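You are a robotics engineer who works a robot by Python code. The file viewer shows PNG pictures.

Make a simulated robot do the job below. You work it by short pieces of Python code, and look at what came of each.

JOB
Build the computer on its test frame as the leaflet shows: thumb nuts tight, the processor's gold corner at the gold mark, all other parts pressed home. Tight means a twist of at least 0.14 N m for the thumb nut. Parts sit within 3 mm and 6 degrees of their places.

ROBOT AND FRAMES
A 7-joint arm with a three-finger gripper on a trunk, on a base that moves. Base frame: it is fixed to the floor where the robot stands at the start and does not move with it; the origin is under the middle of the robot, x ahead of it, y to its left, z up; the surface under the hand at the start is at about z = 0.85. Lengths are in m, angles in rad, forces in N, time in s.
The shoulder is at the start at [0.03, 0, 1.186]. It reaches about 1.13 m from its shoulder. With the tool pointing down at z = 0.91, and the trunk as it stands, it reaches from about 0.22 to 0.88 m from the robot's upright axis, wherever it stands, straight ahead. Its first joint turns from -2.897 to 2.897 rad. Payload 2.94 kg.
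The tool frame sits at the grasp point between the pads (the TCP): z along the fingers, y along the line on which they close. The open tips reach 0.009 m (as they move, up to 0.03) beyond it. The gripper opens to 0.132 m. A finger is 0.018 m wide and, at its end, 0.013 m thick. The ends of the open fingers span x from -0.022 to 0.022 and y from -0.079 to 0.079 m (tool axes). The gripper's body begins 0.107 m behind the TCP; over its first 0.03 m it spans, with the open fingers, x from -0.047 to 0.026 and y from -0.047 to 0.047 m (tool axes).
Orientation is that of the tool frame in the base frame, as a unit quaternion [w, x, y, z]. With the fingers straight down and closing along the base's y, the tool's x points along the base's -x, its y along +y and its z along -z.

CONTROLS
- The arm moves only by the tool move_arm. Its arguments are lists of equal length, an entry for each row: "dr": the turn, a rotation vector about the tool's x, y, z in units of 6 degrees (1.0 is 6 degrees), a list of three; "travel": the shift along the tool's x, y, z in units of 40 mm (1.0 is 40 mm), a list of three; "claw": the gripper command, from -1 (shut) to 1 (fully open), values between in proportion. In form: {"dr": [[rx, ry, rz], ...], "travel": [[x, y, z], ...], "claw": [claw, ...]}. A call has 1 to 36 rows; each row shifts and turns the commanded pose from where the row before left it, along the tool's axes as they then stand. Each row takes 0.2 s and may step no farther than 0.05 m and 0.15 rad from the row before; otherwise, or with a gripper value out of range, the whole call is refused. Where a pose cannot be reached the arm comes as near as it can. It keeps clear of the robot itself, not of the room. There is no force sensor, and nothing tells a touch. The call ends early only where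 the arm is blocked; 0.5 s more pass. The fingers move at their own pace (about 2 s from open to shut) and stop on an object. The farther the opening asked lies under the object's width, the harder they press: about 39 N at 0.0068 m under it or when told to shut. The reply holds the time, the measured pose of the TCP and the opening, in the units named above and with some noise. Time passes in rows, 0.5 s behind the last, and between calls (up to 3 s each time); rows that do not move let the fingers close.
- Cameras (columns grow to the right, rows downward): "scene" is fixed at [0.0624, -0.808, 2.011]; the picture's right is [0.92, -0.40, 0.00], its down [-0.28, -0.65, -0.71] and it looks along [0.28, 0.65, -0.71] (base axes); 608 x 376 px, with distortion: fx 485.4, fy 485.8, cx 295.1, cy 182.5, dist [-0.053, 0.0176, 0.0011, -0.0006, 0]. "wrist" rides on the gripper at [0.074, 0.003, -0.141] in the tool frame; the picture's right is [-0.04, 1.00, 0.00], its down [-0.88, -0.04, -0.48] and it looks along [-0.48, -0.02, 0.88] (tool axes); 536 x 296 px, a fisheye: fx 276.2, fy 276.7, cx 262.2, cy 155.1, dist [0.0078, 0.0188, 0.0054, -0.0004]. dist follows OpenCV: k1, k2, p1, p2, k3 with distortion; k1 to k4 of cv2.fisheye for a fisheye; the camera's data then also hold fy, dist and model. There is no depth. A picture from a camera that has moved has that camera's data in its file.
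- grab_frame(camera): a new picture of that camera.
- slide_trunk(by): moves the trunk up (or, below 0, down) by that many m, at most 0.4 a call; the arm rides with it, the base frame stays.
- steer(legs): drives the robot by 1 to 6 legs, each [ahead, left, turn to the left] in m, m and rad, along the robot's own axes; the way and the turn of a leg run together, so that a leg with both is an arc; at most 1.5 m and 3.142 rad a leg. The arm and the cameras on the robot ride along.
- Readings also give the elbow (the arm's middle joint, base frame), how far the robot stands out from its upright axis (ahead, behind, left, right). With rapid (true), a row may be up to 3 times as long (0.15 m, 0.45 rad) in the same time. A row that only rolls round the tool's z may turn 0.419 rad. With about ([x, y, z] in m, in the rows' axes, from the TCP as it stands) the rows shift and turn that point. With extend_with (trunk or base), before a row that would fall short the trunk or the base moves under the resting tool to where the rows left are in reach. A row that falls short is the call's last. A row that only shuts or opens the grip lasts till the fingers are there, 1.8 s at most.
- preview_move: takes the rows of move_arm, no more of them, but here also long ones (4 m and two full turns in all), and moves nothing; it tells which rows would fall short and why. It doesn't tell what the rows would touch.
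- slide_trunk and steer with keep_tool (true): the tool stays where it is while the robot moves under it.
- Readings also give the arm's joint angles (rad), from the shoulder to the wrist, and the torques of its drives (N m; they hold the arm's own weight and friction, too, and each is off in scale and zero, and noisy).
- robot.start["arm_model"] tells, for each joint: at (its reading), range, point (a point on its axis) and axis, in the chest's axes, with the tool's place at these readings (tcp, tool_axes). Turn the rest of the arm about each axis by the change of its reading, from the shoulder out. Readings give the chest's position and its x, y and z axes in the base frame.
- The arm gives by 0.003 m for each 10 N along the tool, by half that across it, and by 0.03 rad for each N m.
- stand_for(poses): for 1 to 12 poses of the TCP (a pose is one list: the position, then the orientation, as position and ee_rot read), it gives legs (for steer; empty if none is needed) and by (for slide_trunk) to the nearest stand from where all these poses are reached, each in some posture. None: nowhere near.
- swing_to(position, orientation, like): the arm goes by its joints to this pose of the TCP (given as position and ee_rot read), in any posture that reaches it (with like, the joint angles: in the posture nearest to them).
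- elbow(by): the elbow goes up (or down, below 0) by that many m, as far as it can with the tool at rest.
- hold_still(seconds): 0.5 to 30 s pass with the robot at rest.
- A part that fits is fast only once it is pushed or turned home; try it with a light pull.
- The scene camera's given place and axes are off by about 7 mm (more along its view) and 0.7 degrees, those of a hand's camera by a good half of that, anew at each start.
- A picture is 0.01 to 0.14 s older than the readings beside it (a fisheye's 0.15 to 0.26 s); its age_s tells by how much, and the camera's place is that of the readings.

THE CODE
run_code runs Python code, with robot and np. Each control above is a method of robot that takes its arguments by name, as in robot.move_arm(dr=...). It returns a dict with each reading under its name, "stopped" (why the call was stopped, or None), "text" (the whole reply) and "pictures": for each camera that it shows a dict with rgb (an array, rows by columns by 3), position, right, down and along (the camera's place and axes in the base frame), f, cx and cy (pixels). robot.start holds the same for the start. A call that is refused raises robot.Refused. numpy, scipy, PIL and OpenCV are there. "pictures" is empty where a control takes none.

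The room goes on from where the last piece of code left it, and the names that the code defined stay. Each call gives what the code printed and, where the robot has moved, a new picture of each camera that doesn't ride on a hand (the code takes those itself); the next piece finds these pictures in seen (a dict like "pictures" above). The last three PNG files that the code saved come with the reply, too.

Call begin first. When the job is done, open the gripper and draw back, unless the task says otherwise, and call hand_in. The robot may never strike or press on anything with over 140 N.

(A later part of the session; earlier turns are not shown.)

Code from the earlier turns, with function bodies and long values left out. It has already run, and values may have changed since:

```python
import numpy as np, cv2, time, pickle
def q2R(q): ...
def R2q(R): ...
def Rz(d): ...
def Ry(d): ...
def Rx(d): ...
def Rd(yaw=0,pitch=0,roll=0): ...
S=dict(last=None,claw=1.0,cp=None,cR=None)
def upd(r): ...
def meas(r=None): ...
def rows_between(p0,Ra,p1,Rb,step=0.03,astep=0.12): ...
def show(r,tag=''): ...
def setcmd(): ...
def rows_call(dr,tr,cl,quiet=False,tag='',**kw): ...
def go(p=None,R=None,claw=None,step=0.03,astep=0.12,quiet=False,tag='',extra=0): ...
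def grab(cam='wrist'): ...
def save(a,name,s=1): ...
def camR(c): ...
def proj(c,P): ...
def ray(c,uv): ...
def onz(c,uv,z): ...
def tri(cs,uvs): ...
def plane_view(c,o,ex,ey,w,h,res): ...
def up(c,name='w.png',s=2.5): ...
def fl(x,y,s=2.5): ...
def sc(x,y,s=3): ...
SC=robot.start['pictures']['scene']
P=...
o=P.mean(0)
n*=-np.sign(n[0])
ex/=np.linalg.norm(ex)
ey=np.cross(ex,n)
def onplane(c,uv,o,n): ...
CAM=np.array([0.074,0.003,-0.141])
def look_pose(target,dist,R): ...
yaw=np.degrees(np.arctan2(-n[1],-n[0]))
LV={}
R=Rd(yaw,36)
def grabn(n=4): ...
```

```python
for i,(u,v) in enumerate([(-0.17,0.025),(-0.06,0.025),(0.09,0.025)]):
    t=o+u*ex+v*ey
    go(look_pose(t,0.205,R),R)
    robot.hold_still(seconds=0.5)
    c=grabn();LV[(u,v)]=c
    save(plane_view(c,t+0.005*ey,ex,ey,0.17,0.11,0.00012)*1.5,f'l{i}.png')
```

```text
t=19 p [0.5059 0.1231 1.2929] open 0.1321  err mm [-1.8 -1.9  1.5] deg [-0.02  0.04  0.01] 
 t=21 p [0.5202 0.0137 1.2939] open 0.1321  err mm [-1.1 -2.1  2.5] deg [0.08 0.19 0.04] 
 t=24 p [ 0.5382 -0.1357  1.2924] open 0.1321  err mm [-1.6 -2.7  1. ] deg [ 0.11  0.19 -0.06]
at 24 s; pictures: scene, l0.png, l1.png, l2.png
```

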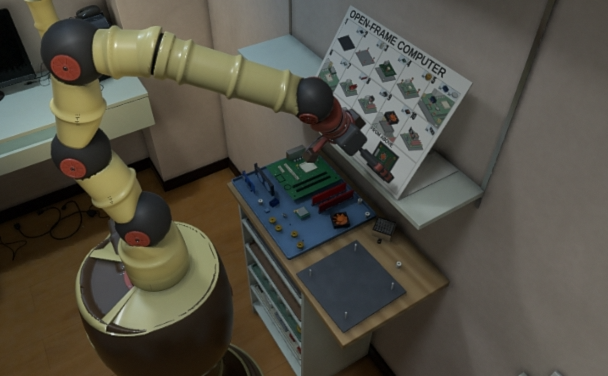

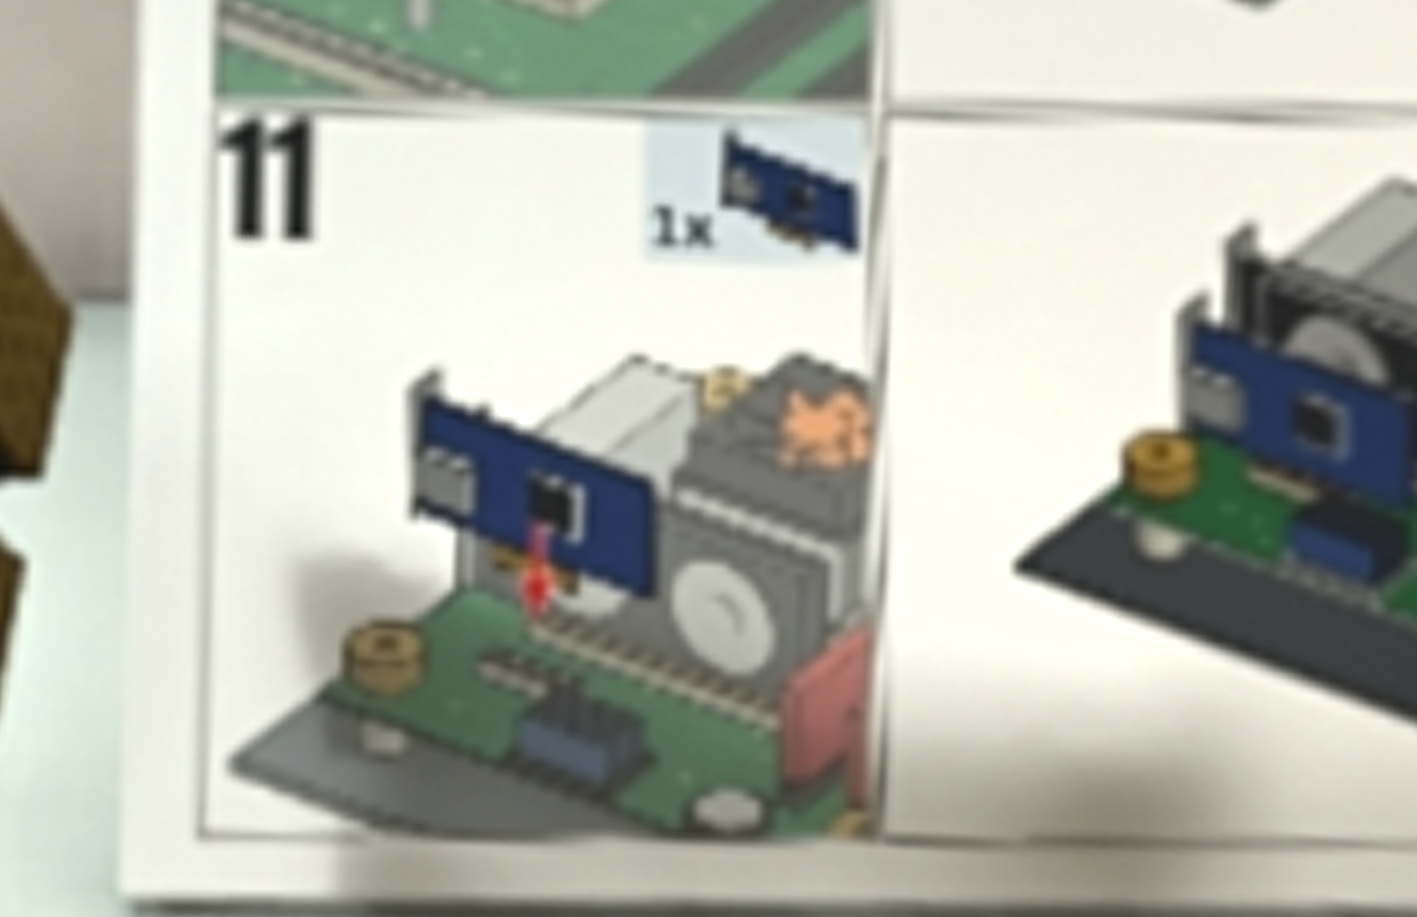

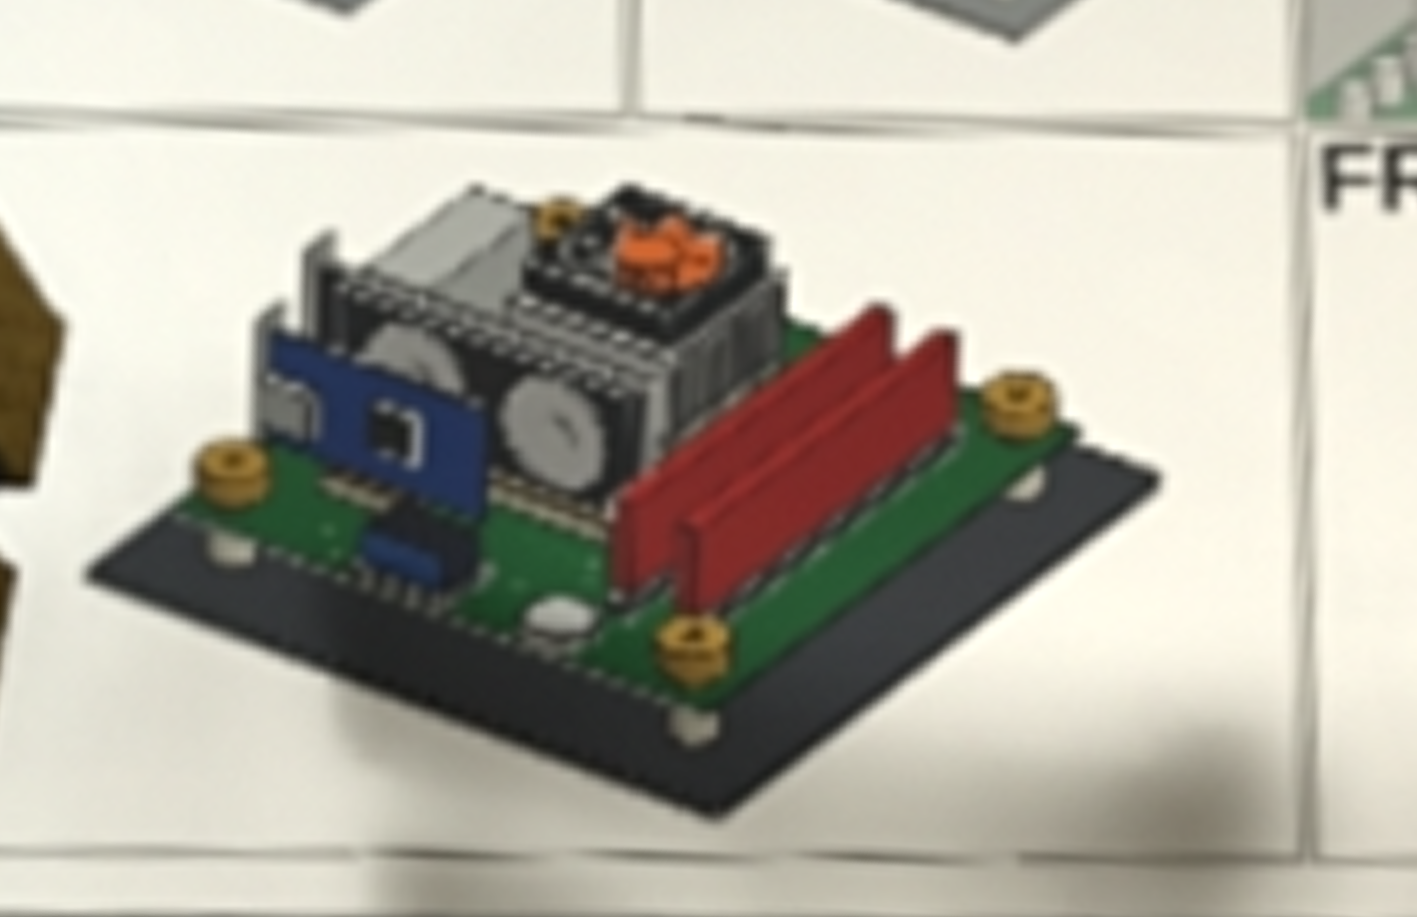

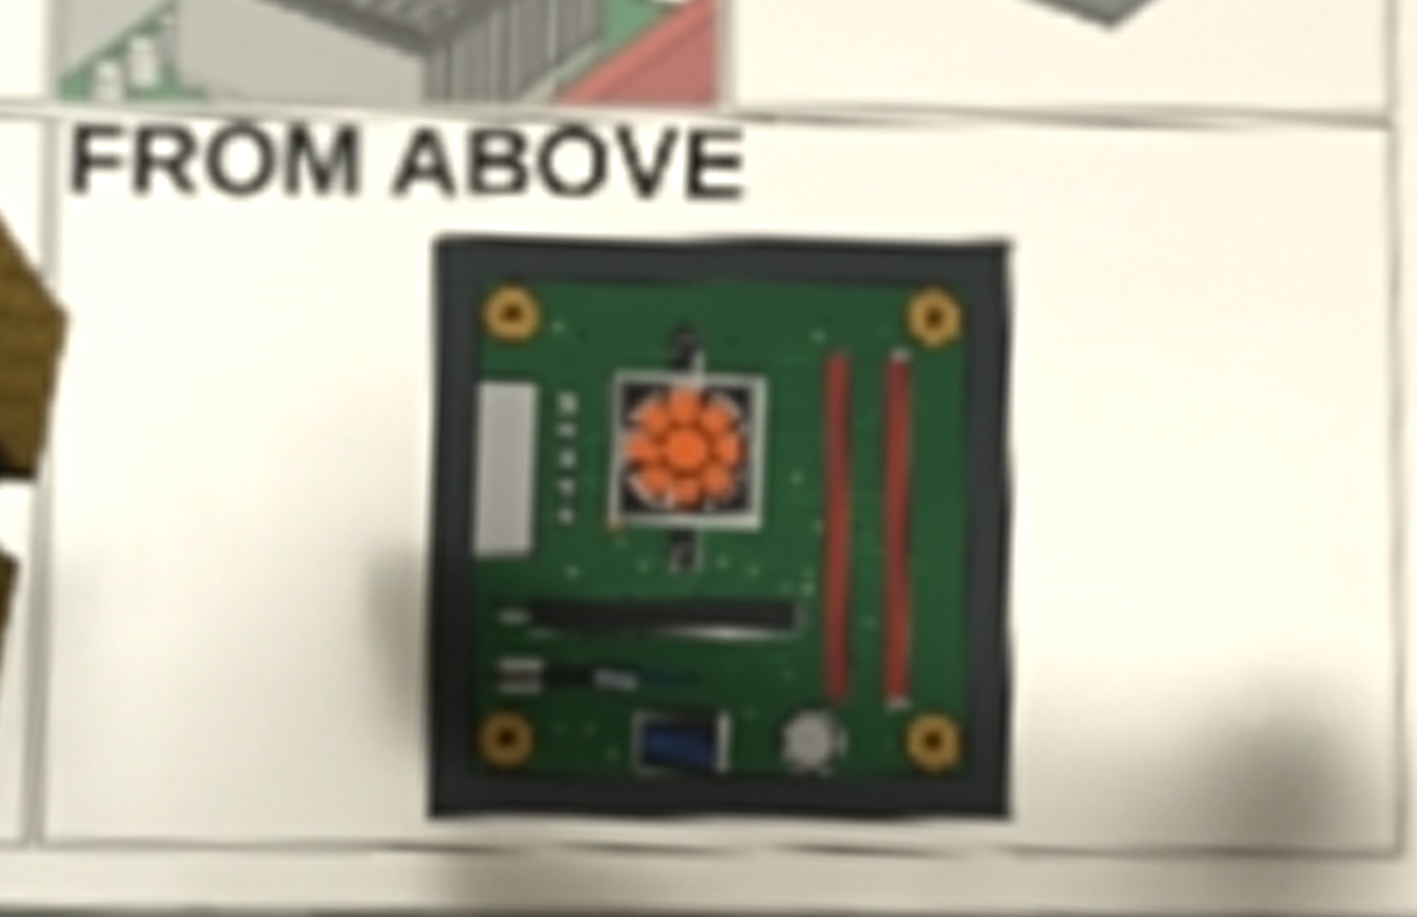

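```python
go([0.40,-0.10,1.28],R)
go([0.40,-0.10,1.10],Rd(0,0))
V=[]
def view(p,R,n=3,wait=0.5):
    go(p,R,quiet=True)
    r=upd(robot.hold_still(seconds=wait))
    c=grabn(n); c['r']={k:v for k,v in r.items() if k!='pictures'}; c['cp']=S['cp'].copy(); c['cR']=S['cR'].copy(); show(r); V.append(c); return c
def top(c,x,y,z,w=0.2,h=0.14,res=0.0002,name=None,gain=1.3,grid=0.02,marks=()):
    "top view, up = +x, left = +y"
    a=np.clip(plane_view(c,[x,y,z],[0,-1,0],[-1,0,0],w,h,res)*gain,0,255).astype(np.uint8).copy()
    H,W=a.shape[:2]
    px=lambda X,Y:((W-1)/2-(Y-y)/res,(H-1)/2-(X-x)/res)
    if grid:
        for X in np.arange(np.ceil((x-h/2)/grid),np.floor((x+h/2)/grid)+1)*grid:
            v=int(round(px(X,y)[1]));cv2.line(a,(0,v),(8,v),(255,255,0),1);cv2.putText(a,'%.0f'%(X*1000),(10,v+4),0,0.4,(255,255,0),1)
        for Y in np.arange(np.ceil((y-w/2)/grid),np.floor((y+w/2)/grid)+1)*grid:
            u=int(round(px(x,Y)[0]));cv2.line(a,(u,0),(u,8),(255,255,0),1);cv2.putText(a,'%.0f'%(Y*1000),(u-12,20),0,0.4,(255,255,0),1)
    for m in marks:
        u,v=px(m[0],m[1]); cv2.drawMarker(a,(int(round(u)),int(round(v))),(255,0,255),cv2.MARKER_CROSS,10,1)
        if len(m)>2: cv2.circle(a,(int(round(u*16)),int(round(v*16))),int(m[2]/res*16),(255,0,255),1,cv2.LINE_AA,4)
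    if name: save(a,name)
    return a
c=view([0.42,-0.13,1.0],Rd(0,0));up(c,'a.png')
c=view([0.42,0.05,1.0],Rd(0,0));up(c,'b.png')
c=view([0.42,0.22,1.0],Rd(0,0));up(c,'c.png')
print(c['r']['text'])
```

```text
t=26 p [ 0.3974 -0.1023  1.2819] open 0.1321  err mm [-2.6 -2.3  1.9] deg [0.08 0.19 0.04] 
 t=28 p [ 0.3954 -0.1023  1.1029] open 0.1321  err mm [-4.6 -2.3  2.9] deg [0.   0.   0.11] 
 t=31 p [ 0.4194 -0.1329  1.0014] open 0.1321  err mm [-0.6 -2.9  1.4] deg [0.   0.   0.23] 
 t=33 p [0.4194 0.0493 1.0033] open 0.1321  err mm [-0.6 -0.7  3.3] deg [-0.11  0.    0.23] 
 t=35 p [0.4178 0.2175 1.0008] open 0.1321  err mm [-2.2 -2.5  0.8] deg [-0.11  0.    0.11] 
time: 35.4
position: [0.4178, 0.2175, 1.0008]
ee_rot: [0.0, -0.001, 1.0, -0.001]
opening: 0.1321
joint angles: [-0.513, -0.03, 0.628, 1.88, -0.002, 0.661, 0.513]
joint torques: [1.11, -21.13, -24.82, -9.1, 0.1, -0.14, -0.06]
elbow: [0.163, 0.0734, 1.5707]
trunk travel left (down, up): [-0.25, 0.29]
robot x, y, heading: [0.0044, 0.0011, 0.001]
stands out: [0.484, 0.27, 0.307, 0.27]
chest position: [0.0029, 0.0034, 1.1853]
chest axes: [[1.0, 0.0001, -0.0032], [-0.0001, 1.0, -0.0025], [0.0032, 0.0025, 1.0]]
at 35 s; pictures: scene, a.png, b.png, c.png
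```

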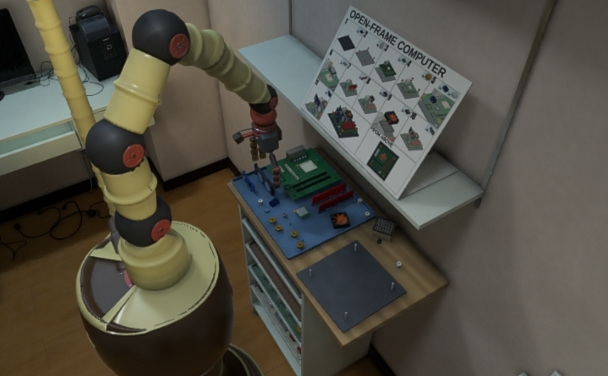

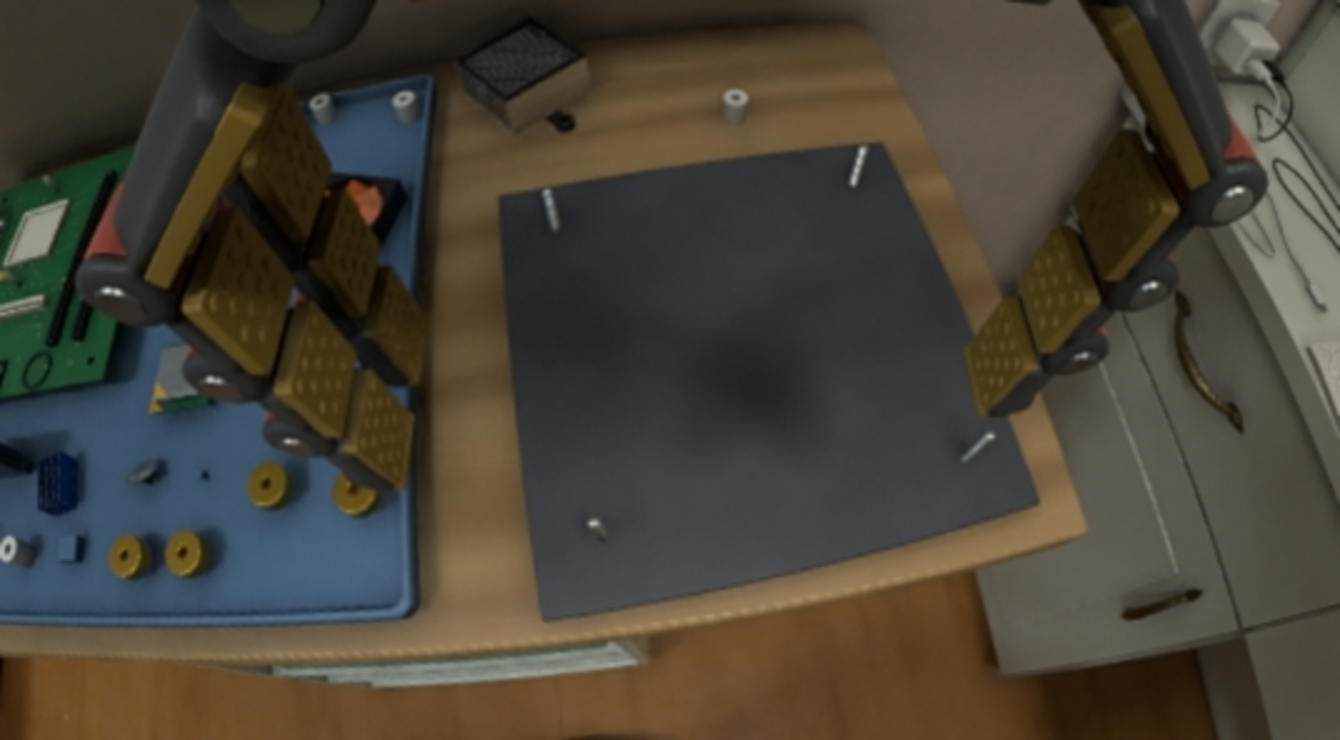

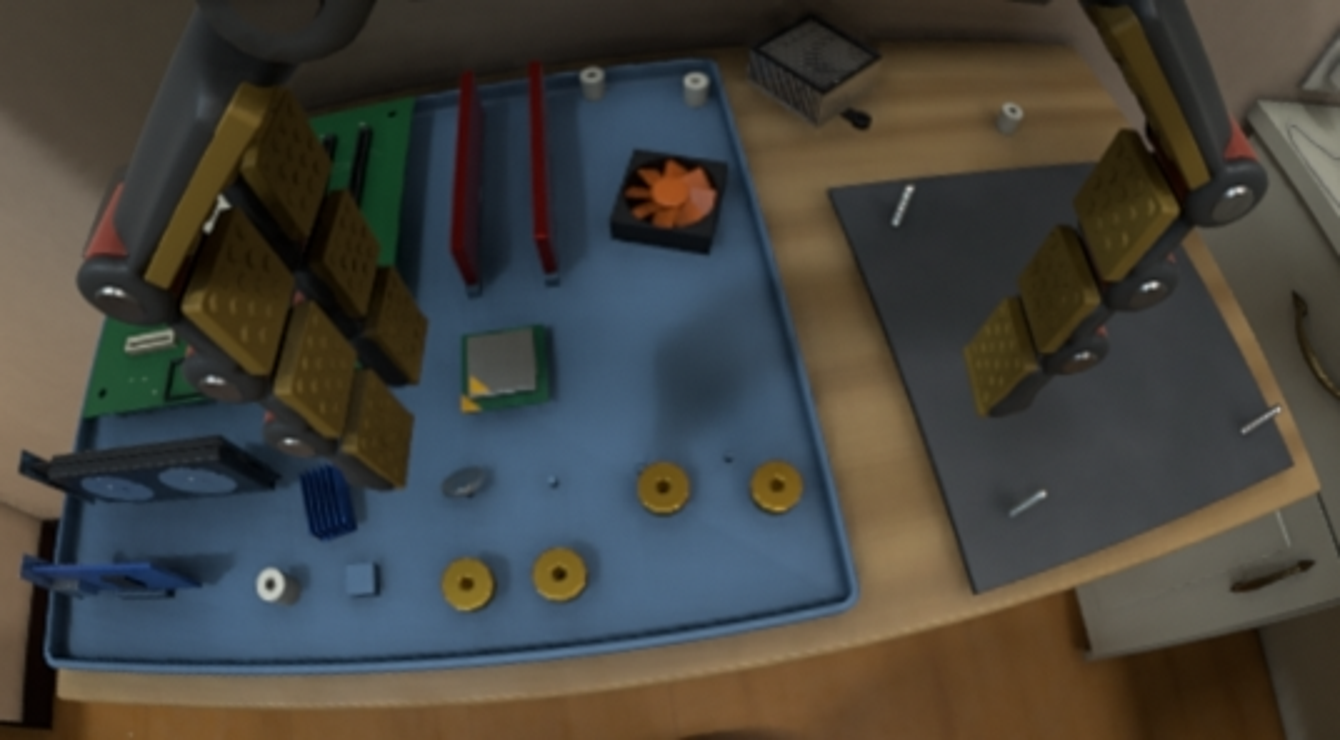

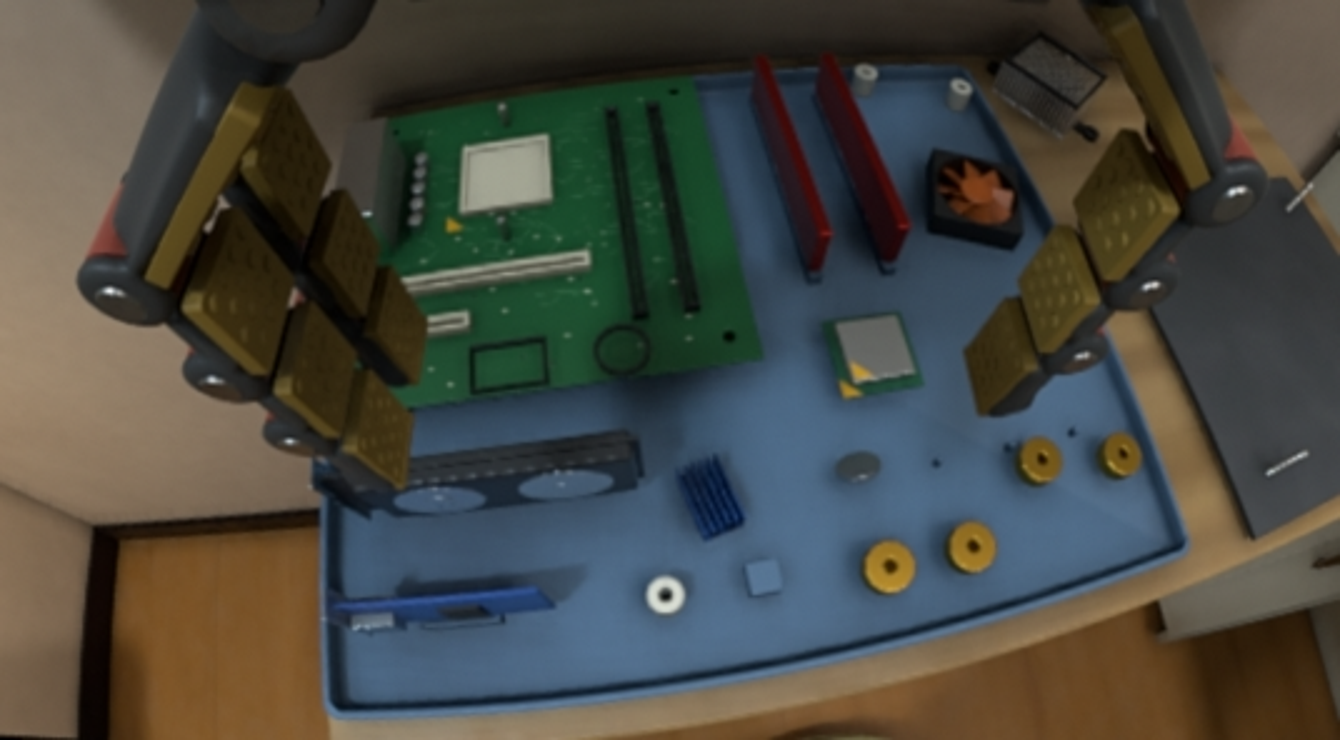

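```python
top(V[0],0.54,-0.13,0.85,0.5,0.42,0.0004,'a.png',grid=0.05)
top(V[1],0.52,0.08,0.855,0.5,0.42,0.0004,'b.png',grid=0.05)
top(V[2],0.50,0.22,0.855,0.5,0.42,0.0004,'c.png',grid=0.05)
for c in V:
    p,Rm=meas(c['r']); print(Rm.T@(c['position']-p), Rm.T@c['along'],Rm.T@c['right'])
cs=[grab() for i in range(5)]
for c in cs: print(c['position'],c['along'],c['right'])
rs=[robot.hold_still(seconds=0.5) for i in range(8)]
for r in rs: print(r['position'],r['ee_rot'],r['joint angles'],r['joint torques'],r['chest position'])
```

```text
[ 0.0723  0.0039 -0.1406] [-0.4739 -0.0219  0.8803] [-0.0464  0.9989 -0.0001]
[ 0.0727  0.0039 -0.1404] [-0.4746 -0.0224  0.8799] [-0.0475  0.9988 -0.0002]
[ 0.0732  0.0051 -0.1406] [-0.4756 -0.022   0.8794] [-0.0441  0.999   0.0012]
[0.3446 0.2227 1.1414] [ 0.4756 -0.0228 -0.8794] [ 0.0421  0.9991 -0.0032]
[0.3446 0.2227 1.1414] [ 0.4756 -0.0228 -0.8794] [ 0.0421  0.9991 -0.0032]
[0.3446 0.2227 1.1414] [ 0.4756 -0.0228 -0.8794] [ 0.0421  0.9991 -0.0032]
[0.3446 0.2227 1.1414] [ 0.4756 -0.0228 -0.8794] [ 0.0421  0.9991 -0.0032]
[0.3446 0.2227 1.1414] [ 0.4756 -0.0228 -0.8794] [ 0.0421  0.9991 -0.0032]
[0.4178, 0.2172, 1.0009] [0.0, -0.001, 1.0, -0.001] [-0.513, -0.03, 0.628, 1.88, -0.002, 0.661, 0.513] [0.4, -20.2, -24.34, -9.74, 0.08, 0.02, 0.01] [0.0028, 0.0033, 1.1853]
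[0.4178, 0.2172, 1.0009] [0.0, -0.001, 1.0, -0.001] [-0.513, -0.03, 0.628, 1.88, -0.002, 0.661, 0.513] [0.56, -20.16, -24.54, -9.7, 0.1, -0.09, 0.04] [0.0028, 0.0033, 1.1853]
[0.4178, 0.2172, 1.0009] [0.0, -0.001, 1.0, -0.001] [-0.513, -0.03, 0.628, 1.88, -0.002, 0.661, 0.513] [0.43, -20.42, -24.65, -9.5, 0.03, -0.04, -0.03] [0.0028, 0.0032, 1.1853]
[0.4178, 0.2172, 1.0009] [0.0, -0.001, 1.0, -0.001] [-0.513, -0.03, 0.628, 1.88, -0.002, 0.661, 0.513] [0.27, -20.38, -24.53, -9.84, 0.1, -0.01, -0.04] [0.0028, 0.0032, 1.1853]
[0.4178, 0.2172, 1.0009] [0.0, -0.001, 1.0, -0.001] [-0.513, -0.03, 0.628, 1.88, -0.002, 0.661, 0.513] [0.57, -20.26, -24.43, -9.83, 0.08, -0.05, -0.01] [0.0028, 0.0033, 1.1853]
[0.4178, 0.2172, 1.0009] [0.0, -0.001, 1.0, -0.001] [-0.513, -0.03, 0.628, 1.88, -0.002, 0.661, 0.513] [0.38, -20.52, -24.6, -9.63, 0.07, -0.04, -0.09] [0.0028, 0.0033, 1.1853]
[0.4178, 0.2172, 1.0009] [0.0, -0.001, 1.0, -0.001] [-0.513, -0.03, 0.628, 1.88, -0.002, 0.661, 0.513] [0.52, -20.27, -24.51, -9.5, 0.08, -0.08, -0.01] [0.0028, 0.0033, 1.1853]
[0.4178, 0.2172, 1.0009] [0.0, -0.001, 1.0, -0.001] [-0.513, -0.03, 0.628, 1.88, -0.002, 0.661, 0.513] [0.35, -20.34, -24.65, -9.51, 0.1, -0.03, -0.05] [0.0028, 0.0033, 1.1853]
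at 40 s; pictures: scene, a.png, b.png, c.png
```

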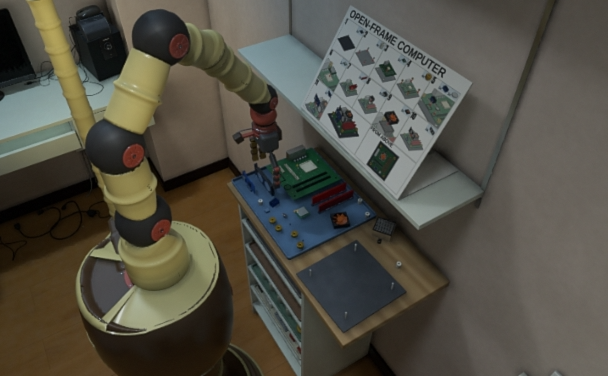

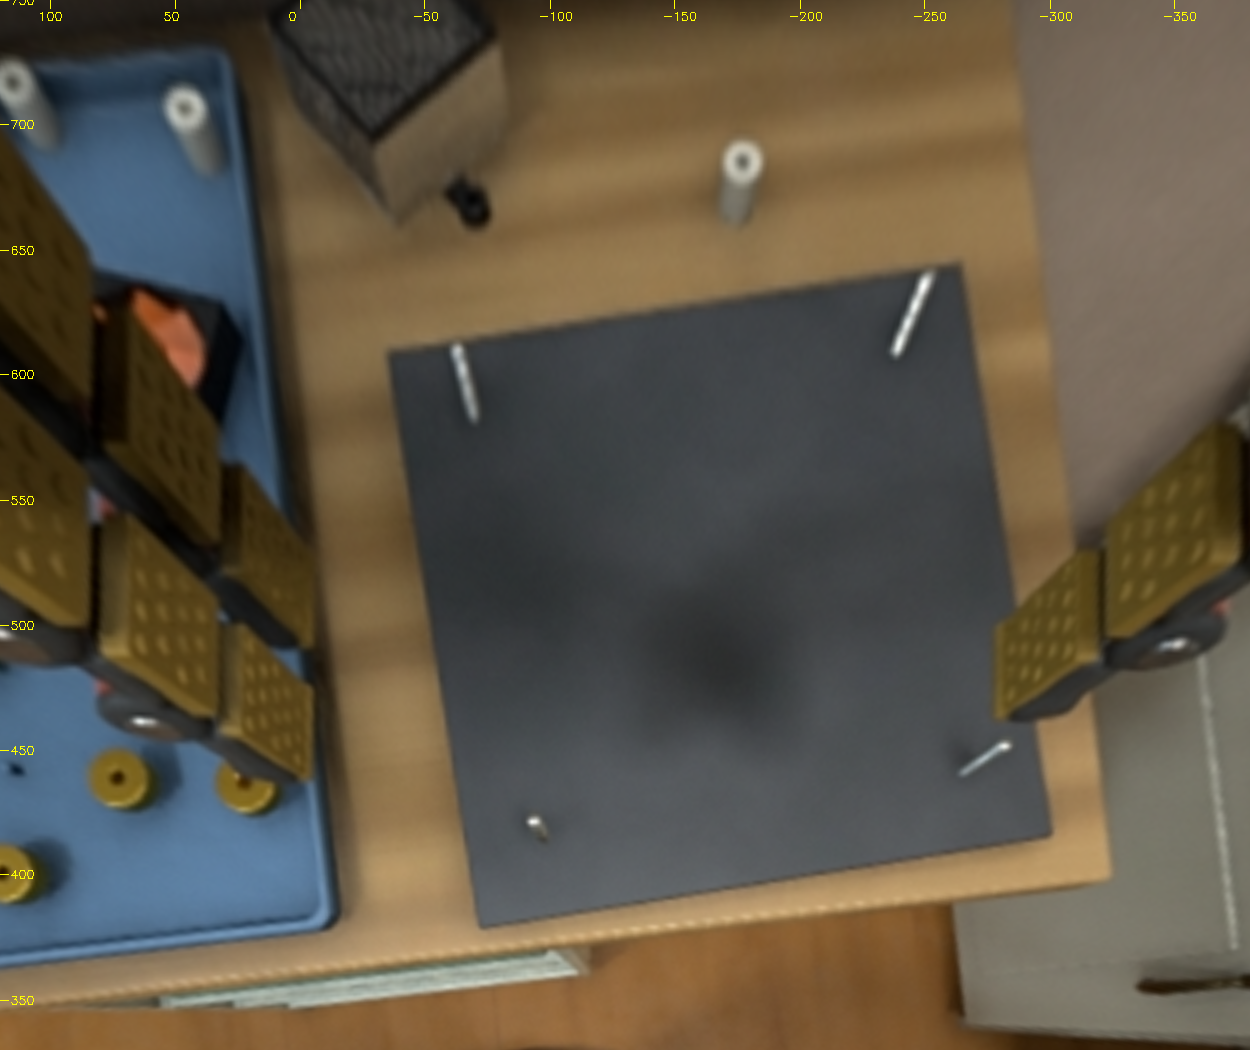

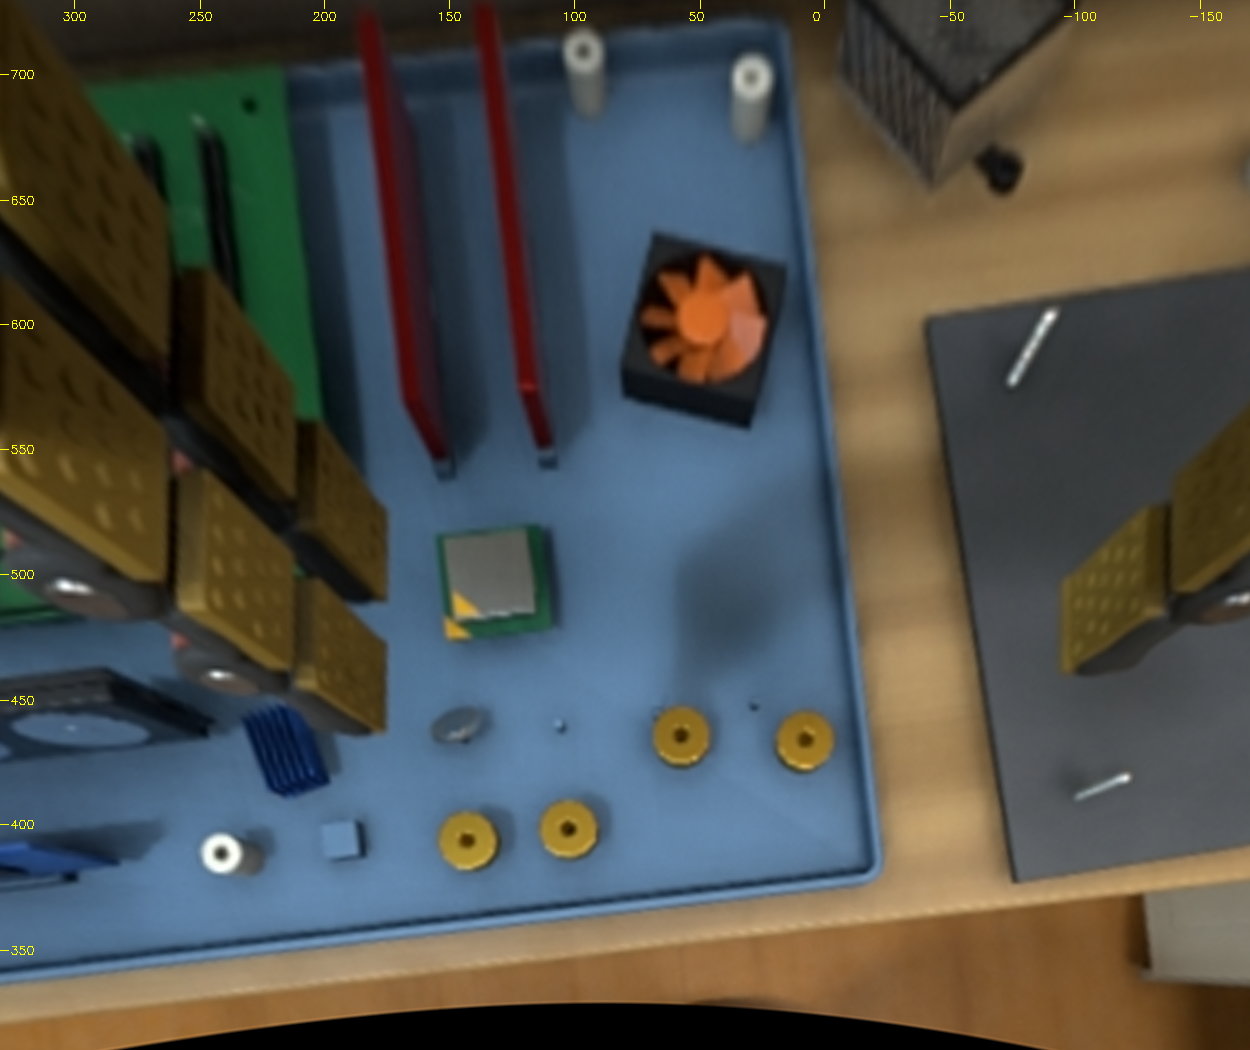

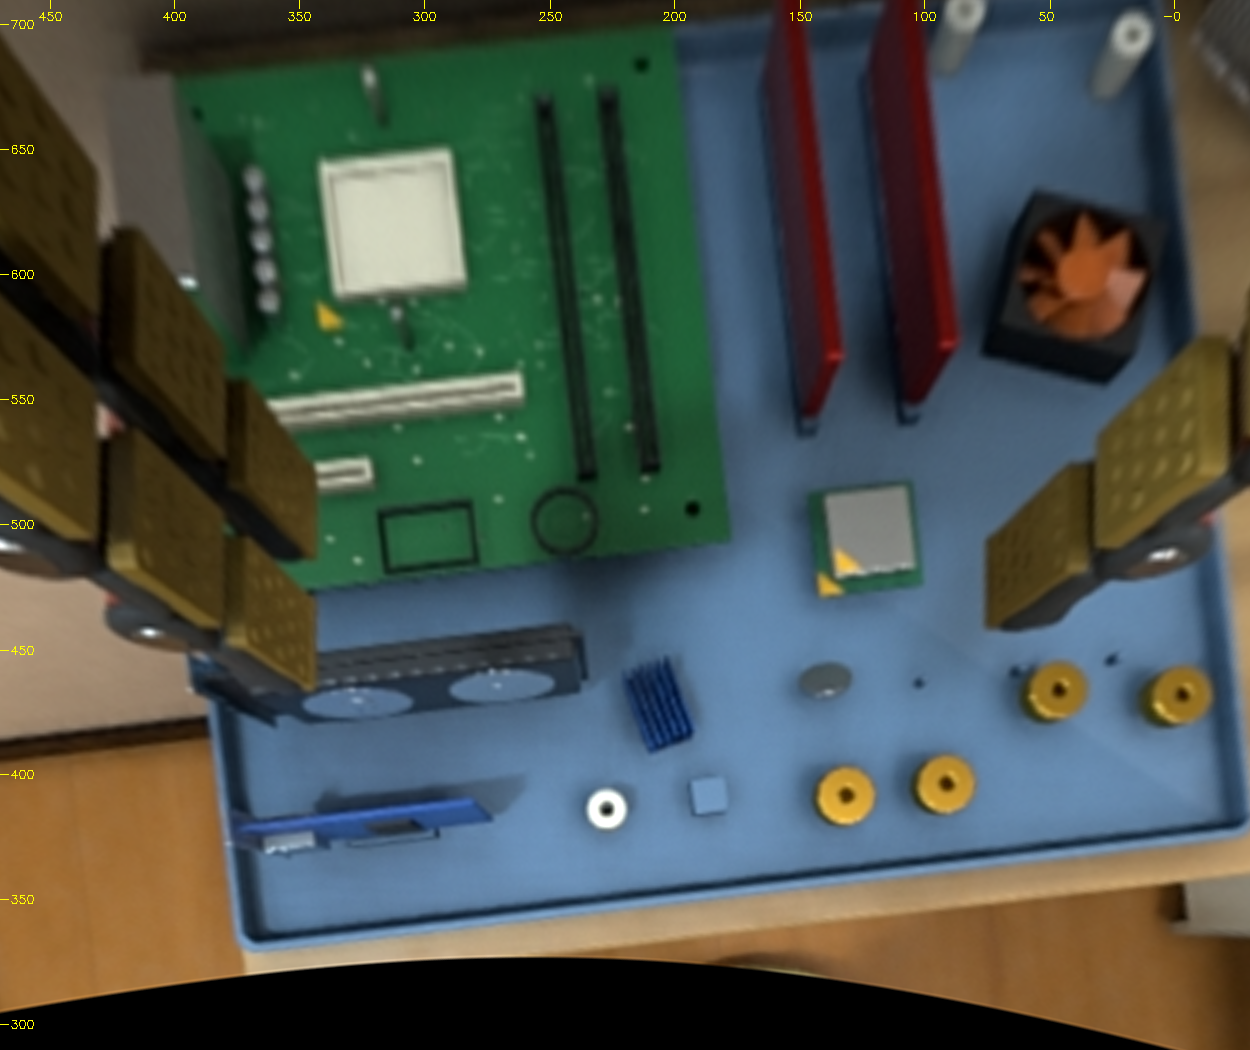

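```python
SH=dict(p=np.array([0.5693,-0.3047]),yaw=np.radians(6.8),zb=1.195)
def shelf_d(P):
    "distance of point to the shelf's front-bottom quadrant (negative inside)"
    nx=np.array([np.cos(SH['yaw']),np.sin(SH['yaw'])])
    a=-(P[:2]-SH['p'])@nx; b=SH['zb']-P[2]
    if a>0 and b>0: return np.hypot(a,b)
    return max(a,b)
def clear(p,R):
    w=p-R[:,2]*0.268
    return min(shelf_d(w)-0.045, shelf_d(p-R[:,2]*0.2)-0.05, shelf_d(p+R@np.array([0.085,0,-0.15]))-0.03)
poses=[([0.42,0.17,0.99],Rd(0,0)),([0.33,0.17,0.99],Rd(0,-20)),([0.50,0.17,0.99],Rd(0,25)),([0.42,0.12,0.98],Rd(45,0)),([0.42,0.10,0.98],Rd(90,0)),([0.42,0.07,0.98],Rd(90,-20)),([0.42,0.12,0.99],Rd(135,0)),([0.42,0.15,1.08],Rd(60,0))]
for p,Rm in poses: print(round(clear(np.array(p),Rm),3),end=' ')
for p,Rm in poses[:8]:
    view(p,Rm)
print(S['last']['text'])
save(np.vstack([np.hstack([V[i]['rgb'][::-1,::-1] for i in (3+2*k,4+2*k)]) for k in range(4)]),'a.png',1.3)
```

```text
0.042 0.045 0.049 0.049 0.051 0.048 0.041 0.044  t=41 p [0.4199 0.1683 0.9919] open 0.1321  err mm [-0.1 -1.7  1.9] deg [-0.11 -0.11  0.  ] 
 t=42 p [0.3291 0.1673 0.9932] open 0.1321  err mm [-0.9 -2.7  3.2] deg [ 0.02 -0.19  0.11] 
 t=45 p [0.4979 0.1682 0.9926] open 0.1321  err mm [-2.1 -1.8  2.6] deg [ 0.04 -0.07  0.36] 
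 t=48 p [0.4184 0.1182 0.9826] open 0.1321  err mm [-1.6 -1.8  2.6] deg [-0.26  0.02 -0.08] 
 t=50 p [0.4182 0.0983 0.9827] open 0.1321  err mm [-1.8 -1.7  2.7] deg [-0.24 -0.08  0.  ] 
 t=52 p [0.4196 0.0686 0.9826] open 0.1321  err mm [-0.4 -1.4  2.6] deg [-0.11  0.07 -0.09] 
 t=54 p [0.4192 0.1192 0.9919] open 0.1321  err mm [-0.8 -0.8  1.9] deg [-0.06  0.15  0.08] 
 t=57 p [0.4174 0.1486 1.0824] open 0.1321  err mm [-2.6 -1.4  2.4] deg [-0.04 -0.16  0.1 ] 
time: 57.2
position: [0.4174, 0.1486, 1.0824]
ee_rot: [0.001, -0.501, 0.866, -0.001]
opening: 0.1321
joint angles: [-0.363, -0.042, 0.304, 2.093, 0.0, 0.78, -0.688]
joint torques: [0.94, -17.37, -21.59, -10.22, 0.01, 0.08, -0.08]
elbow: [0.1136, 0.0325, 1.6157]
trunk travel left (down, up): [-0.25, 0.29]
robot x, y, heading: [0.0044, 0.0011, 0.001]
stands out: [0.498, 0.27, 0.277, 0.27]
chest position: [0.0022, 0.0016, 1.1852]
chest axes: [[1.0, 0.0, -0.0029], [0.0, 1.0, -0.0019], [0.0029, 0.0019, 1.0]]
at 57 s; pictures: scene, a.png
```

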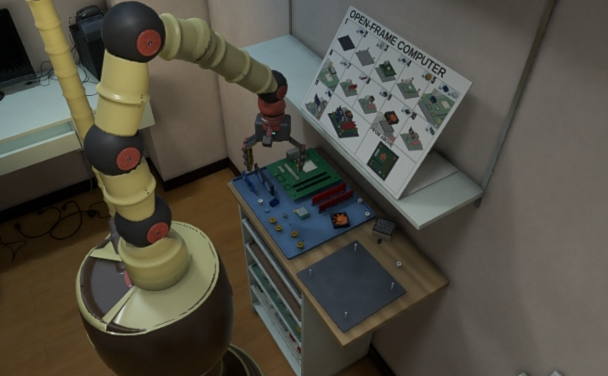

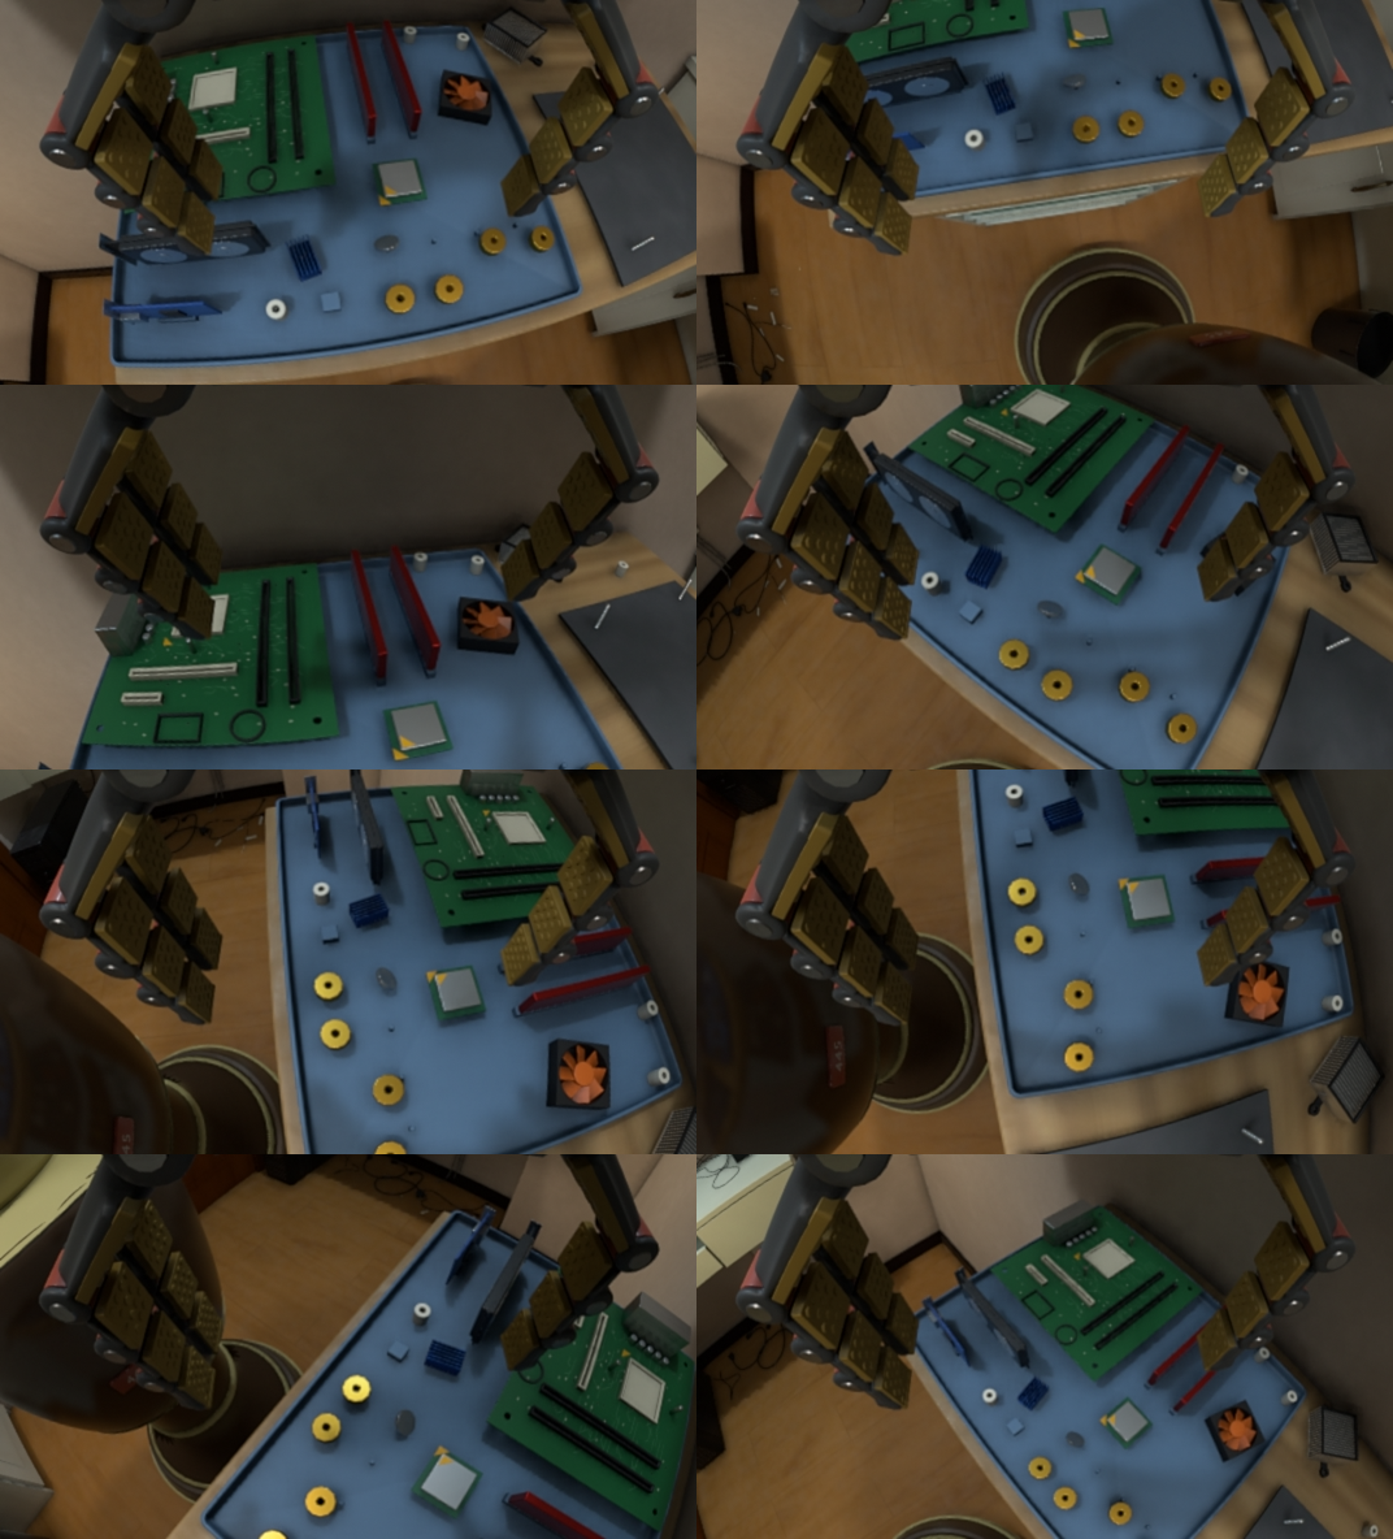

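```python
poses=[([0.42,0.18,0.99],Rd(-45,0)),([0.42,0.20,0.99],Rd(-90,0)),([0.42,0.28,0.98],Rd(-90,-20)),([0.42,0.05,0.99],Rd(-90,10)),([0.42,0.15,0.99],Rd(-135,0)),([0.44,-0.12,0.97],Rd(-60,0)),([0.44,-0.17,0.96],Rd(5,0)),([0.44,-0.2,0.97],Rd(60,0))]
for p,Rm in poses: print(round(clear(np.array(p),Rm),3),end=' ')
go([0.42,0.15,1.05],Rd(0,0))
n0=len(V)
for p,Rm in poses[:8]:
    view(p,Rm)
save(np.vstack([np.hstack([V[i]['rgb'][::-1,::-1] for i in (n0+2*k,n0+1+2*k)]) for k in range(4)]),'a.png',1.3)
```

```text
0.041 0.039 0.041 0.052 0.032 0.059 0.067 0.069  t=60 p [0.4185 0.1485 1.0522] open 0.1321  err mm [-1.5 -1.5  2.2] deg [-0.23  0.34 -0.11] 
 t=62 p [0.4185 0.1789 0.991 ] open 0.1321  err mm [-1.5 -1.1  1. ] deg [-0.02  0.26  0.33] 
 t=64 p [0.4171 0.1985 0.9922] open 0.1321  err mm [-2.9 -1.5  2.2] deg [ 0.  0. -0.] 
 t=66 p [0.4174 0.279  0.982 ] open 0.1321  err mm [-2.6 -1.   2. ] deg [-0.04  0.24  0.04] 
 t=68 p [0.4187 0.0492 0.9923] open 0.1321  err mm [-1.3 -0.8  2.3] deg [ 0.1  -0.01 -0.08] 
 t=71 p [0.4178 0.1486 0.9926] open 0.1321  err mm [-2.2 -1.4  2.6] deg [-0.11 -0.04  0.03] 
 t=74 p [ 0.4387 -0.1223  0.9716] open 0.1321  err mm [-1.3 -2.3  1.6] deg [ 0.1  -0.06  0.1 ] 
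 t=78 p [ 0.4376 -0.1716  0.9608] open 0.1321  err mm [-2.4 -1.6  0.8] deg [ 0.01 -0.23  0.04] 
 t=81 p [ 0.4378 -0.2029  0.973 ] open 0.1321  err mm [-2.2 -2.9  3. ] deg [ 0.   0.  -0.1]
at 81 s; pictures: scene, a.png
```

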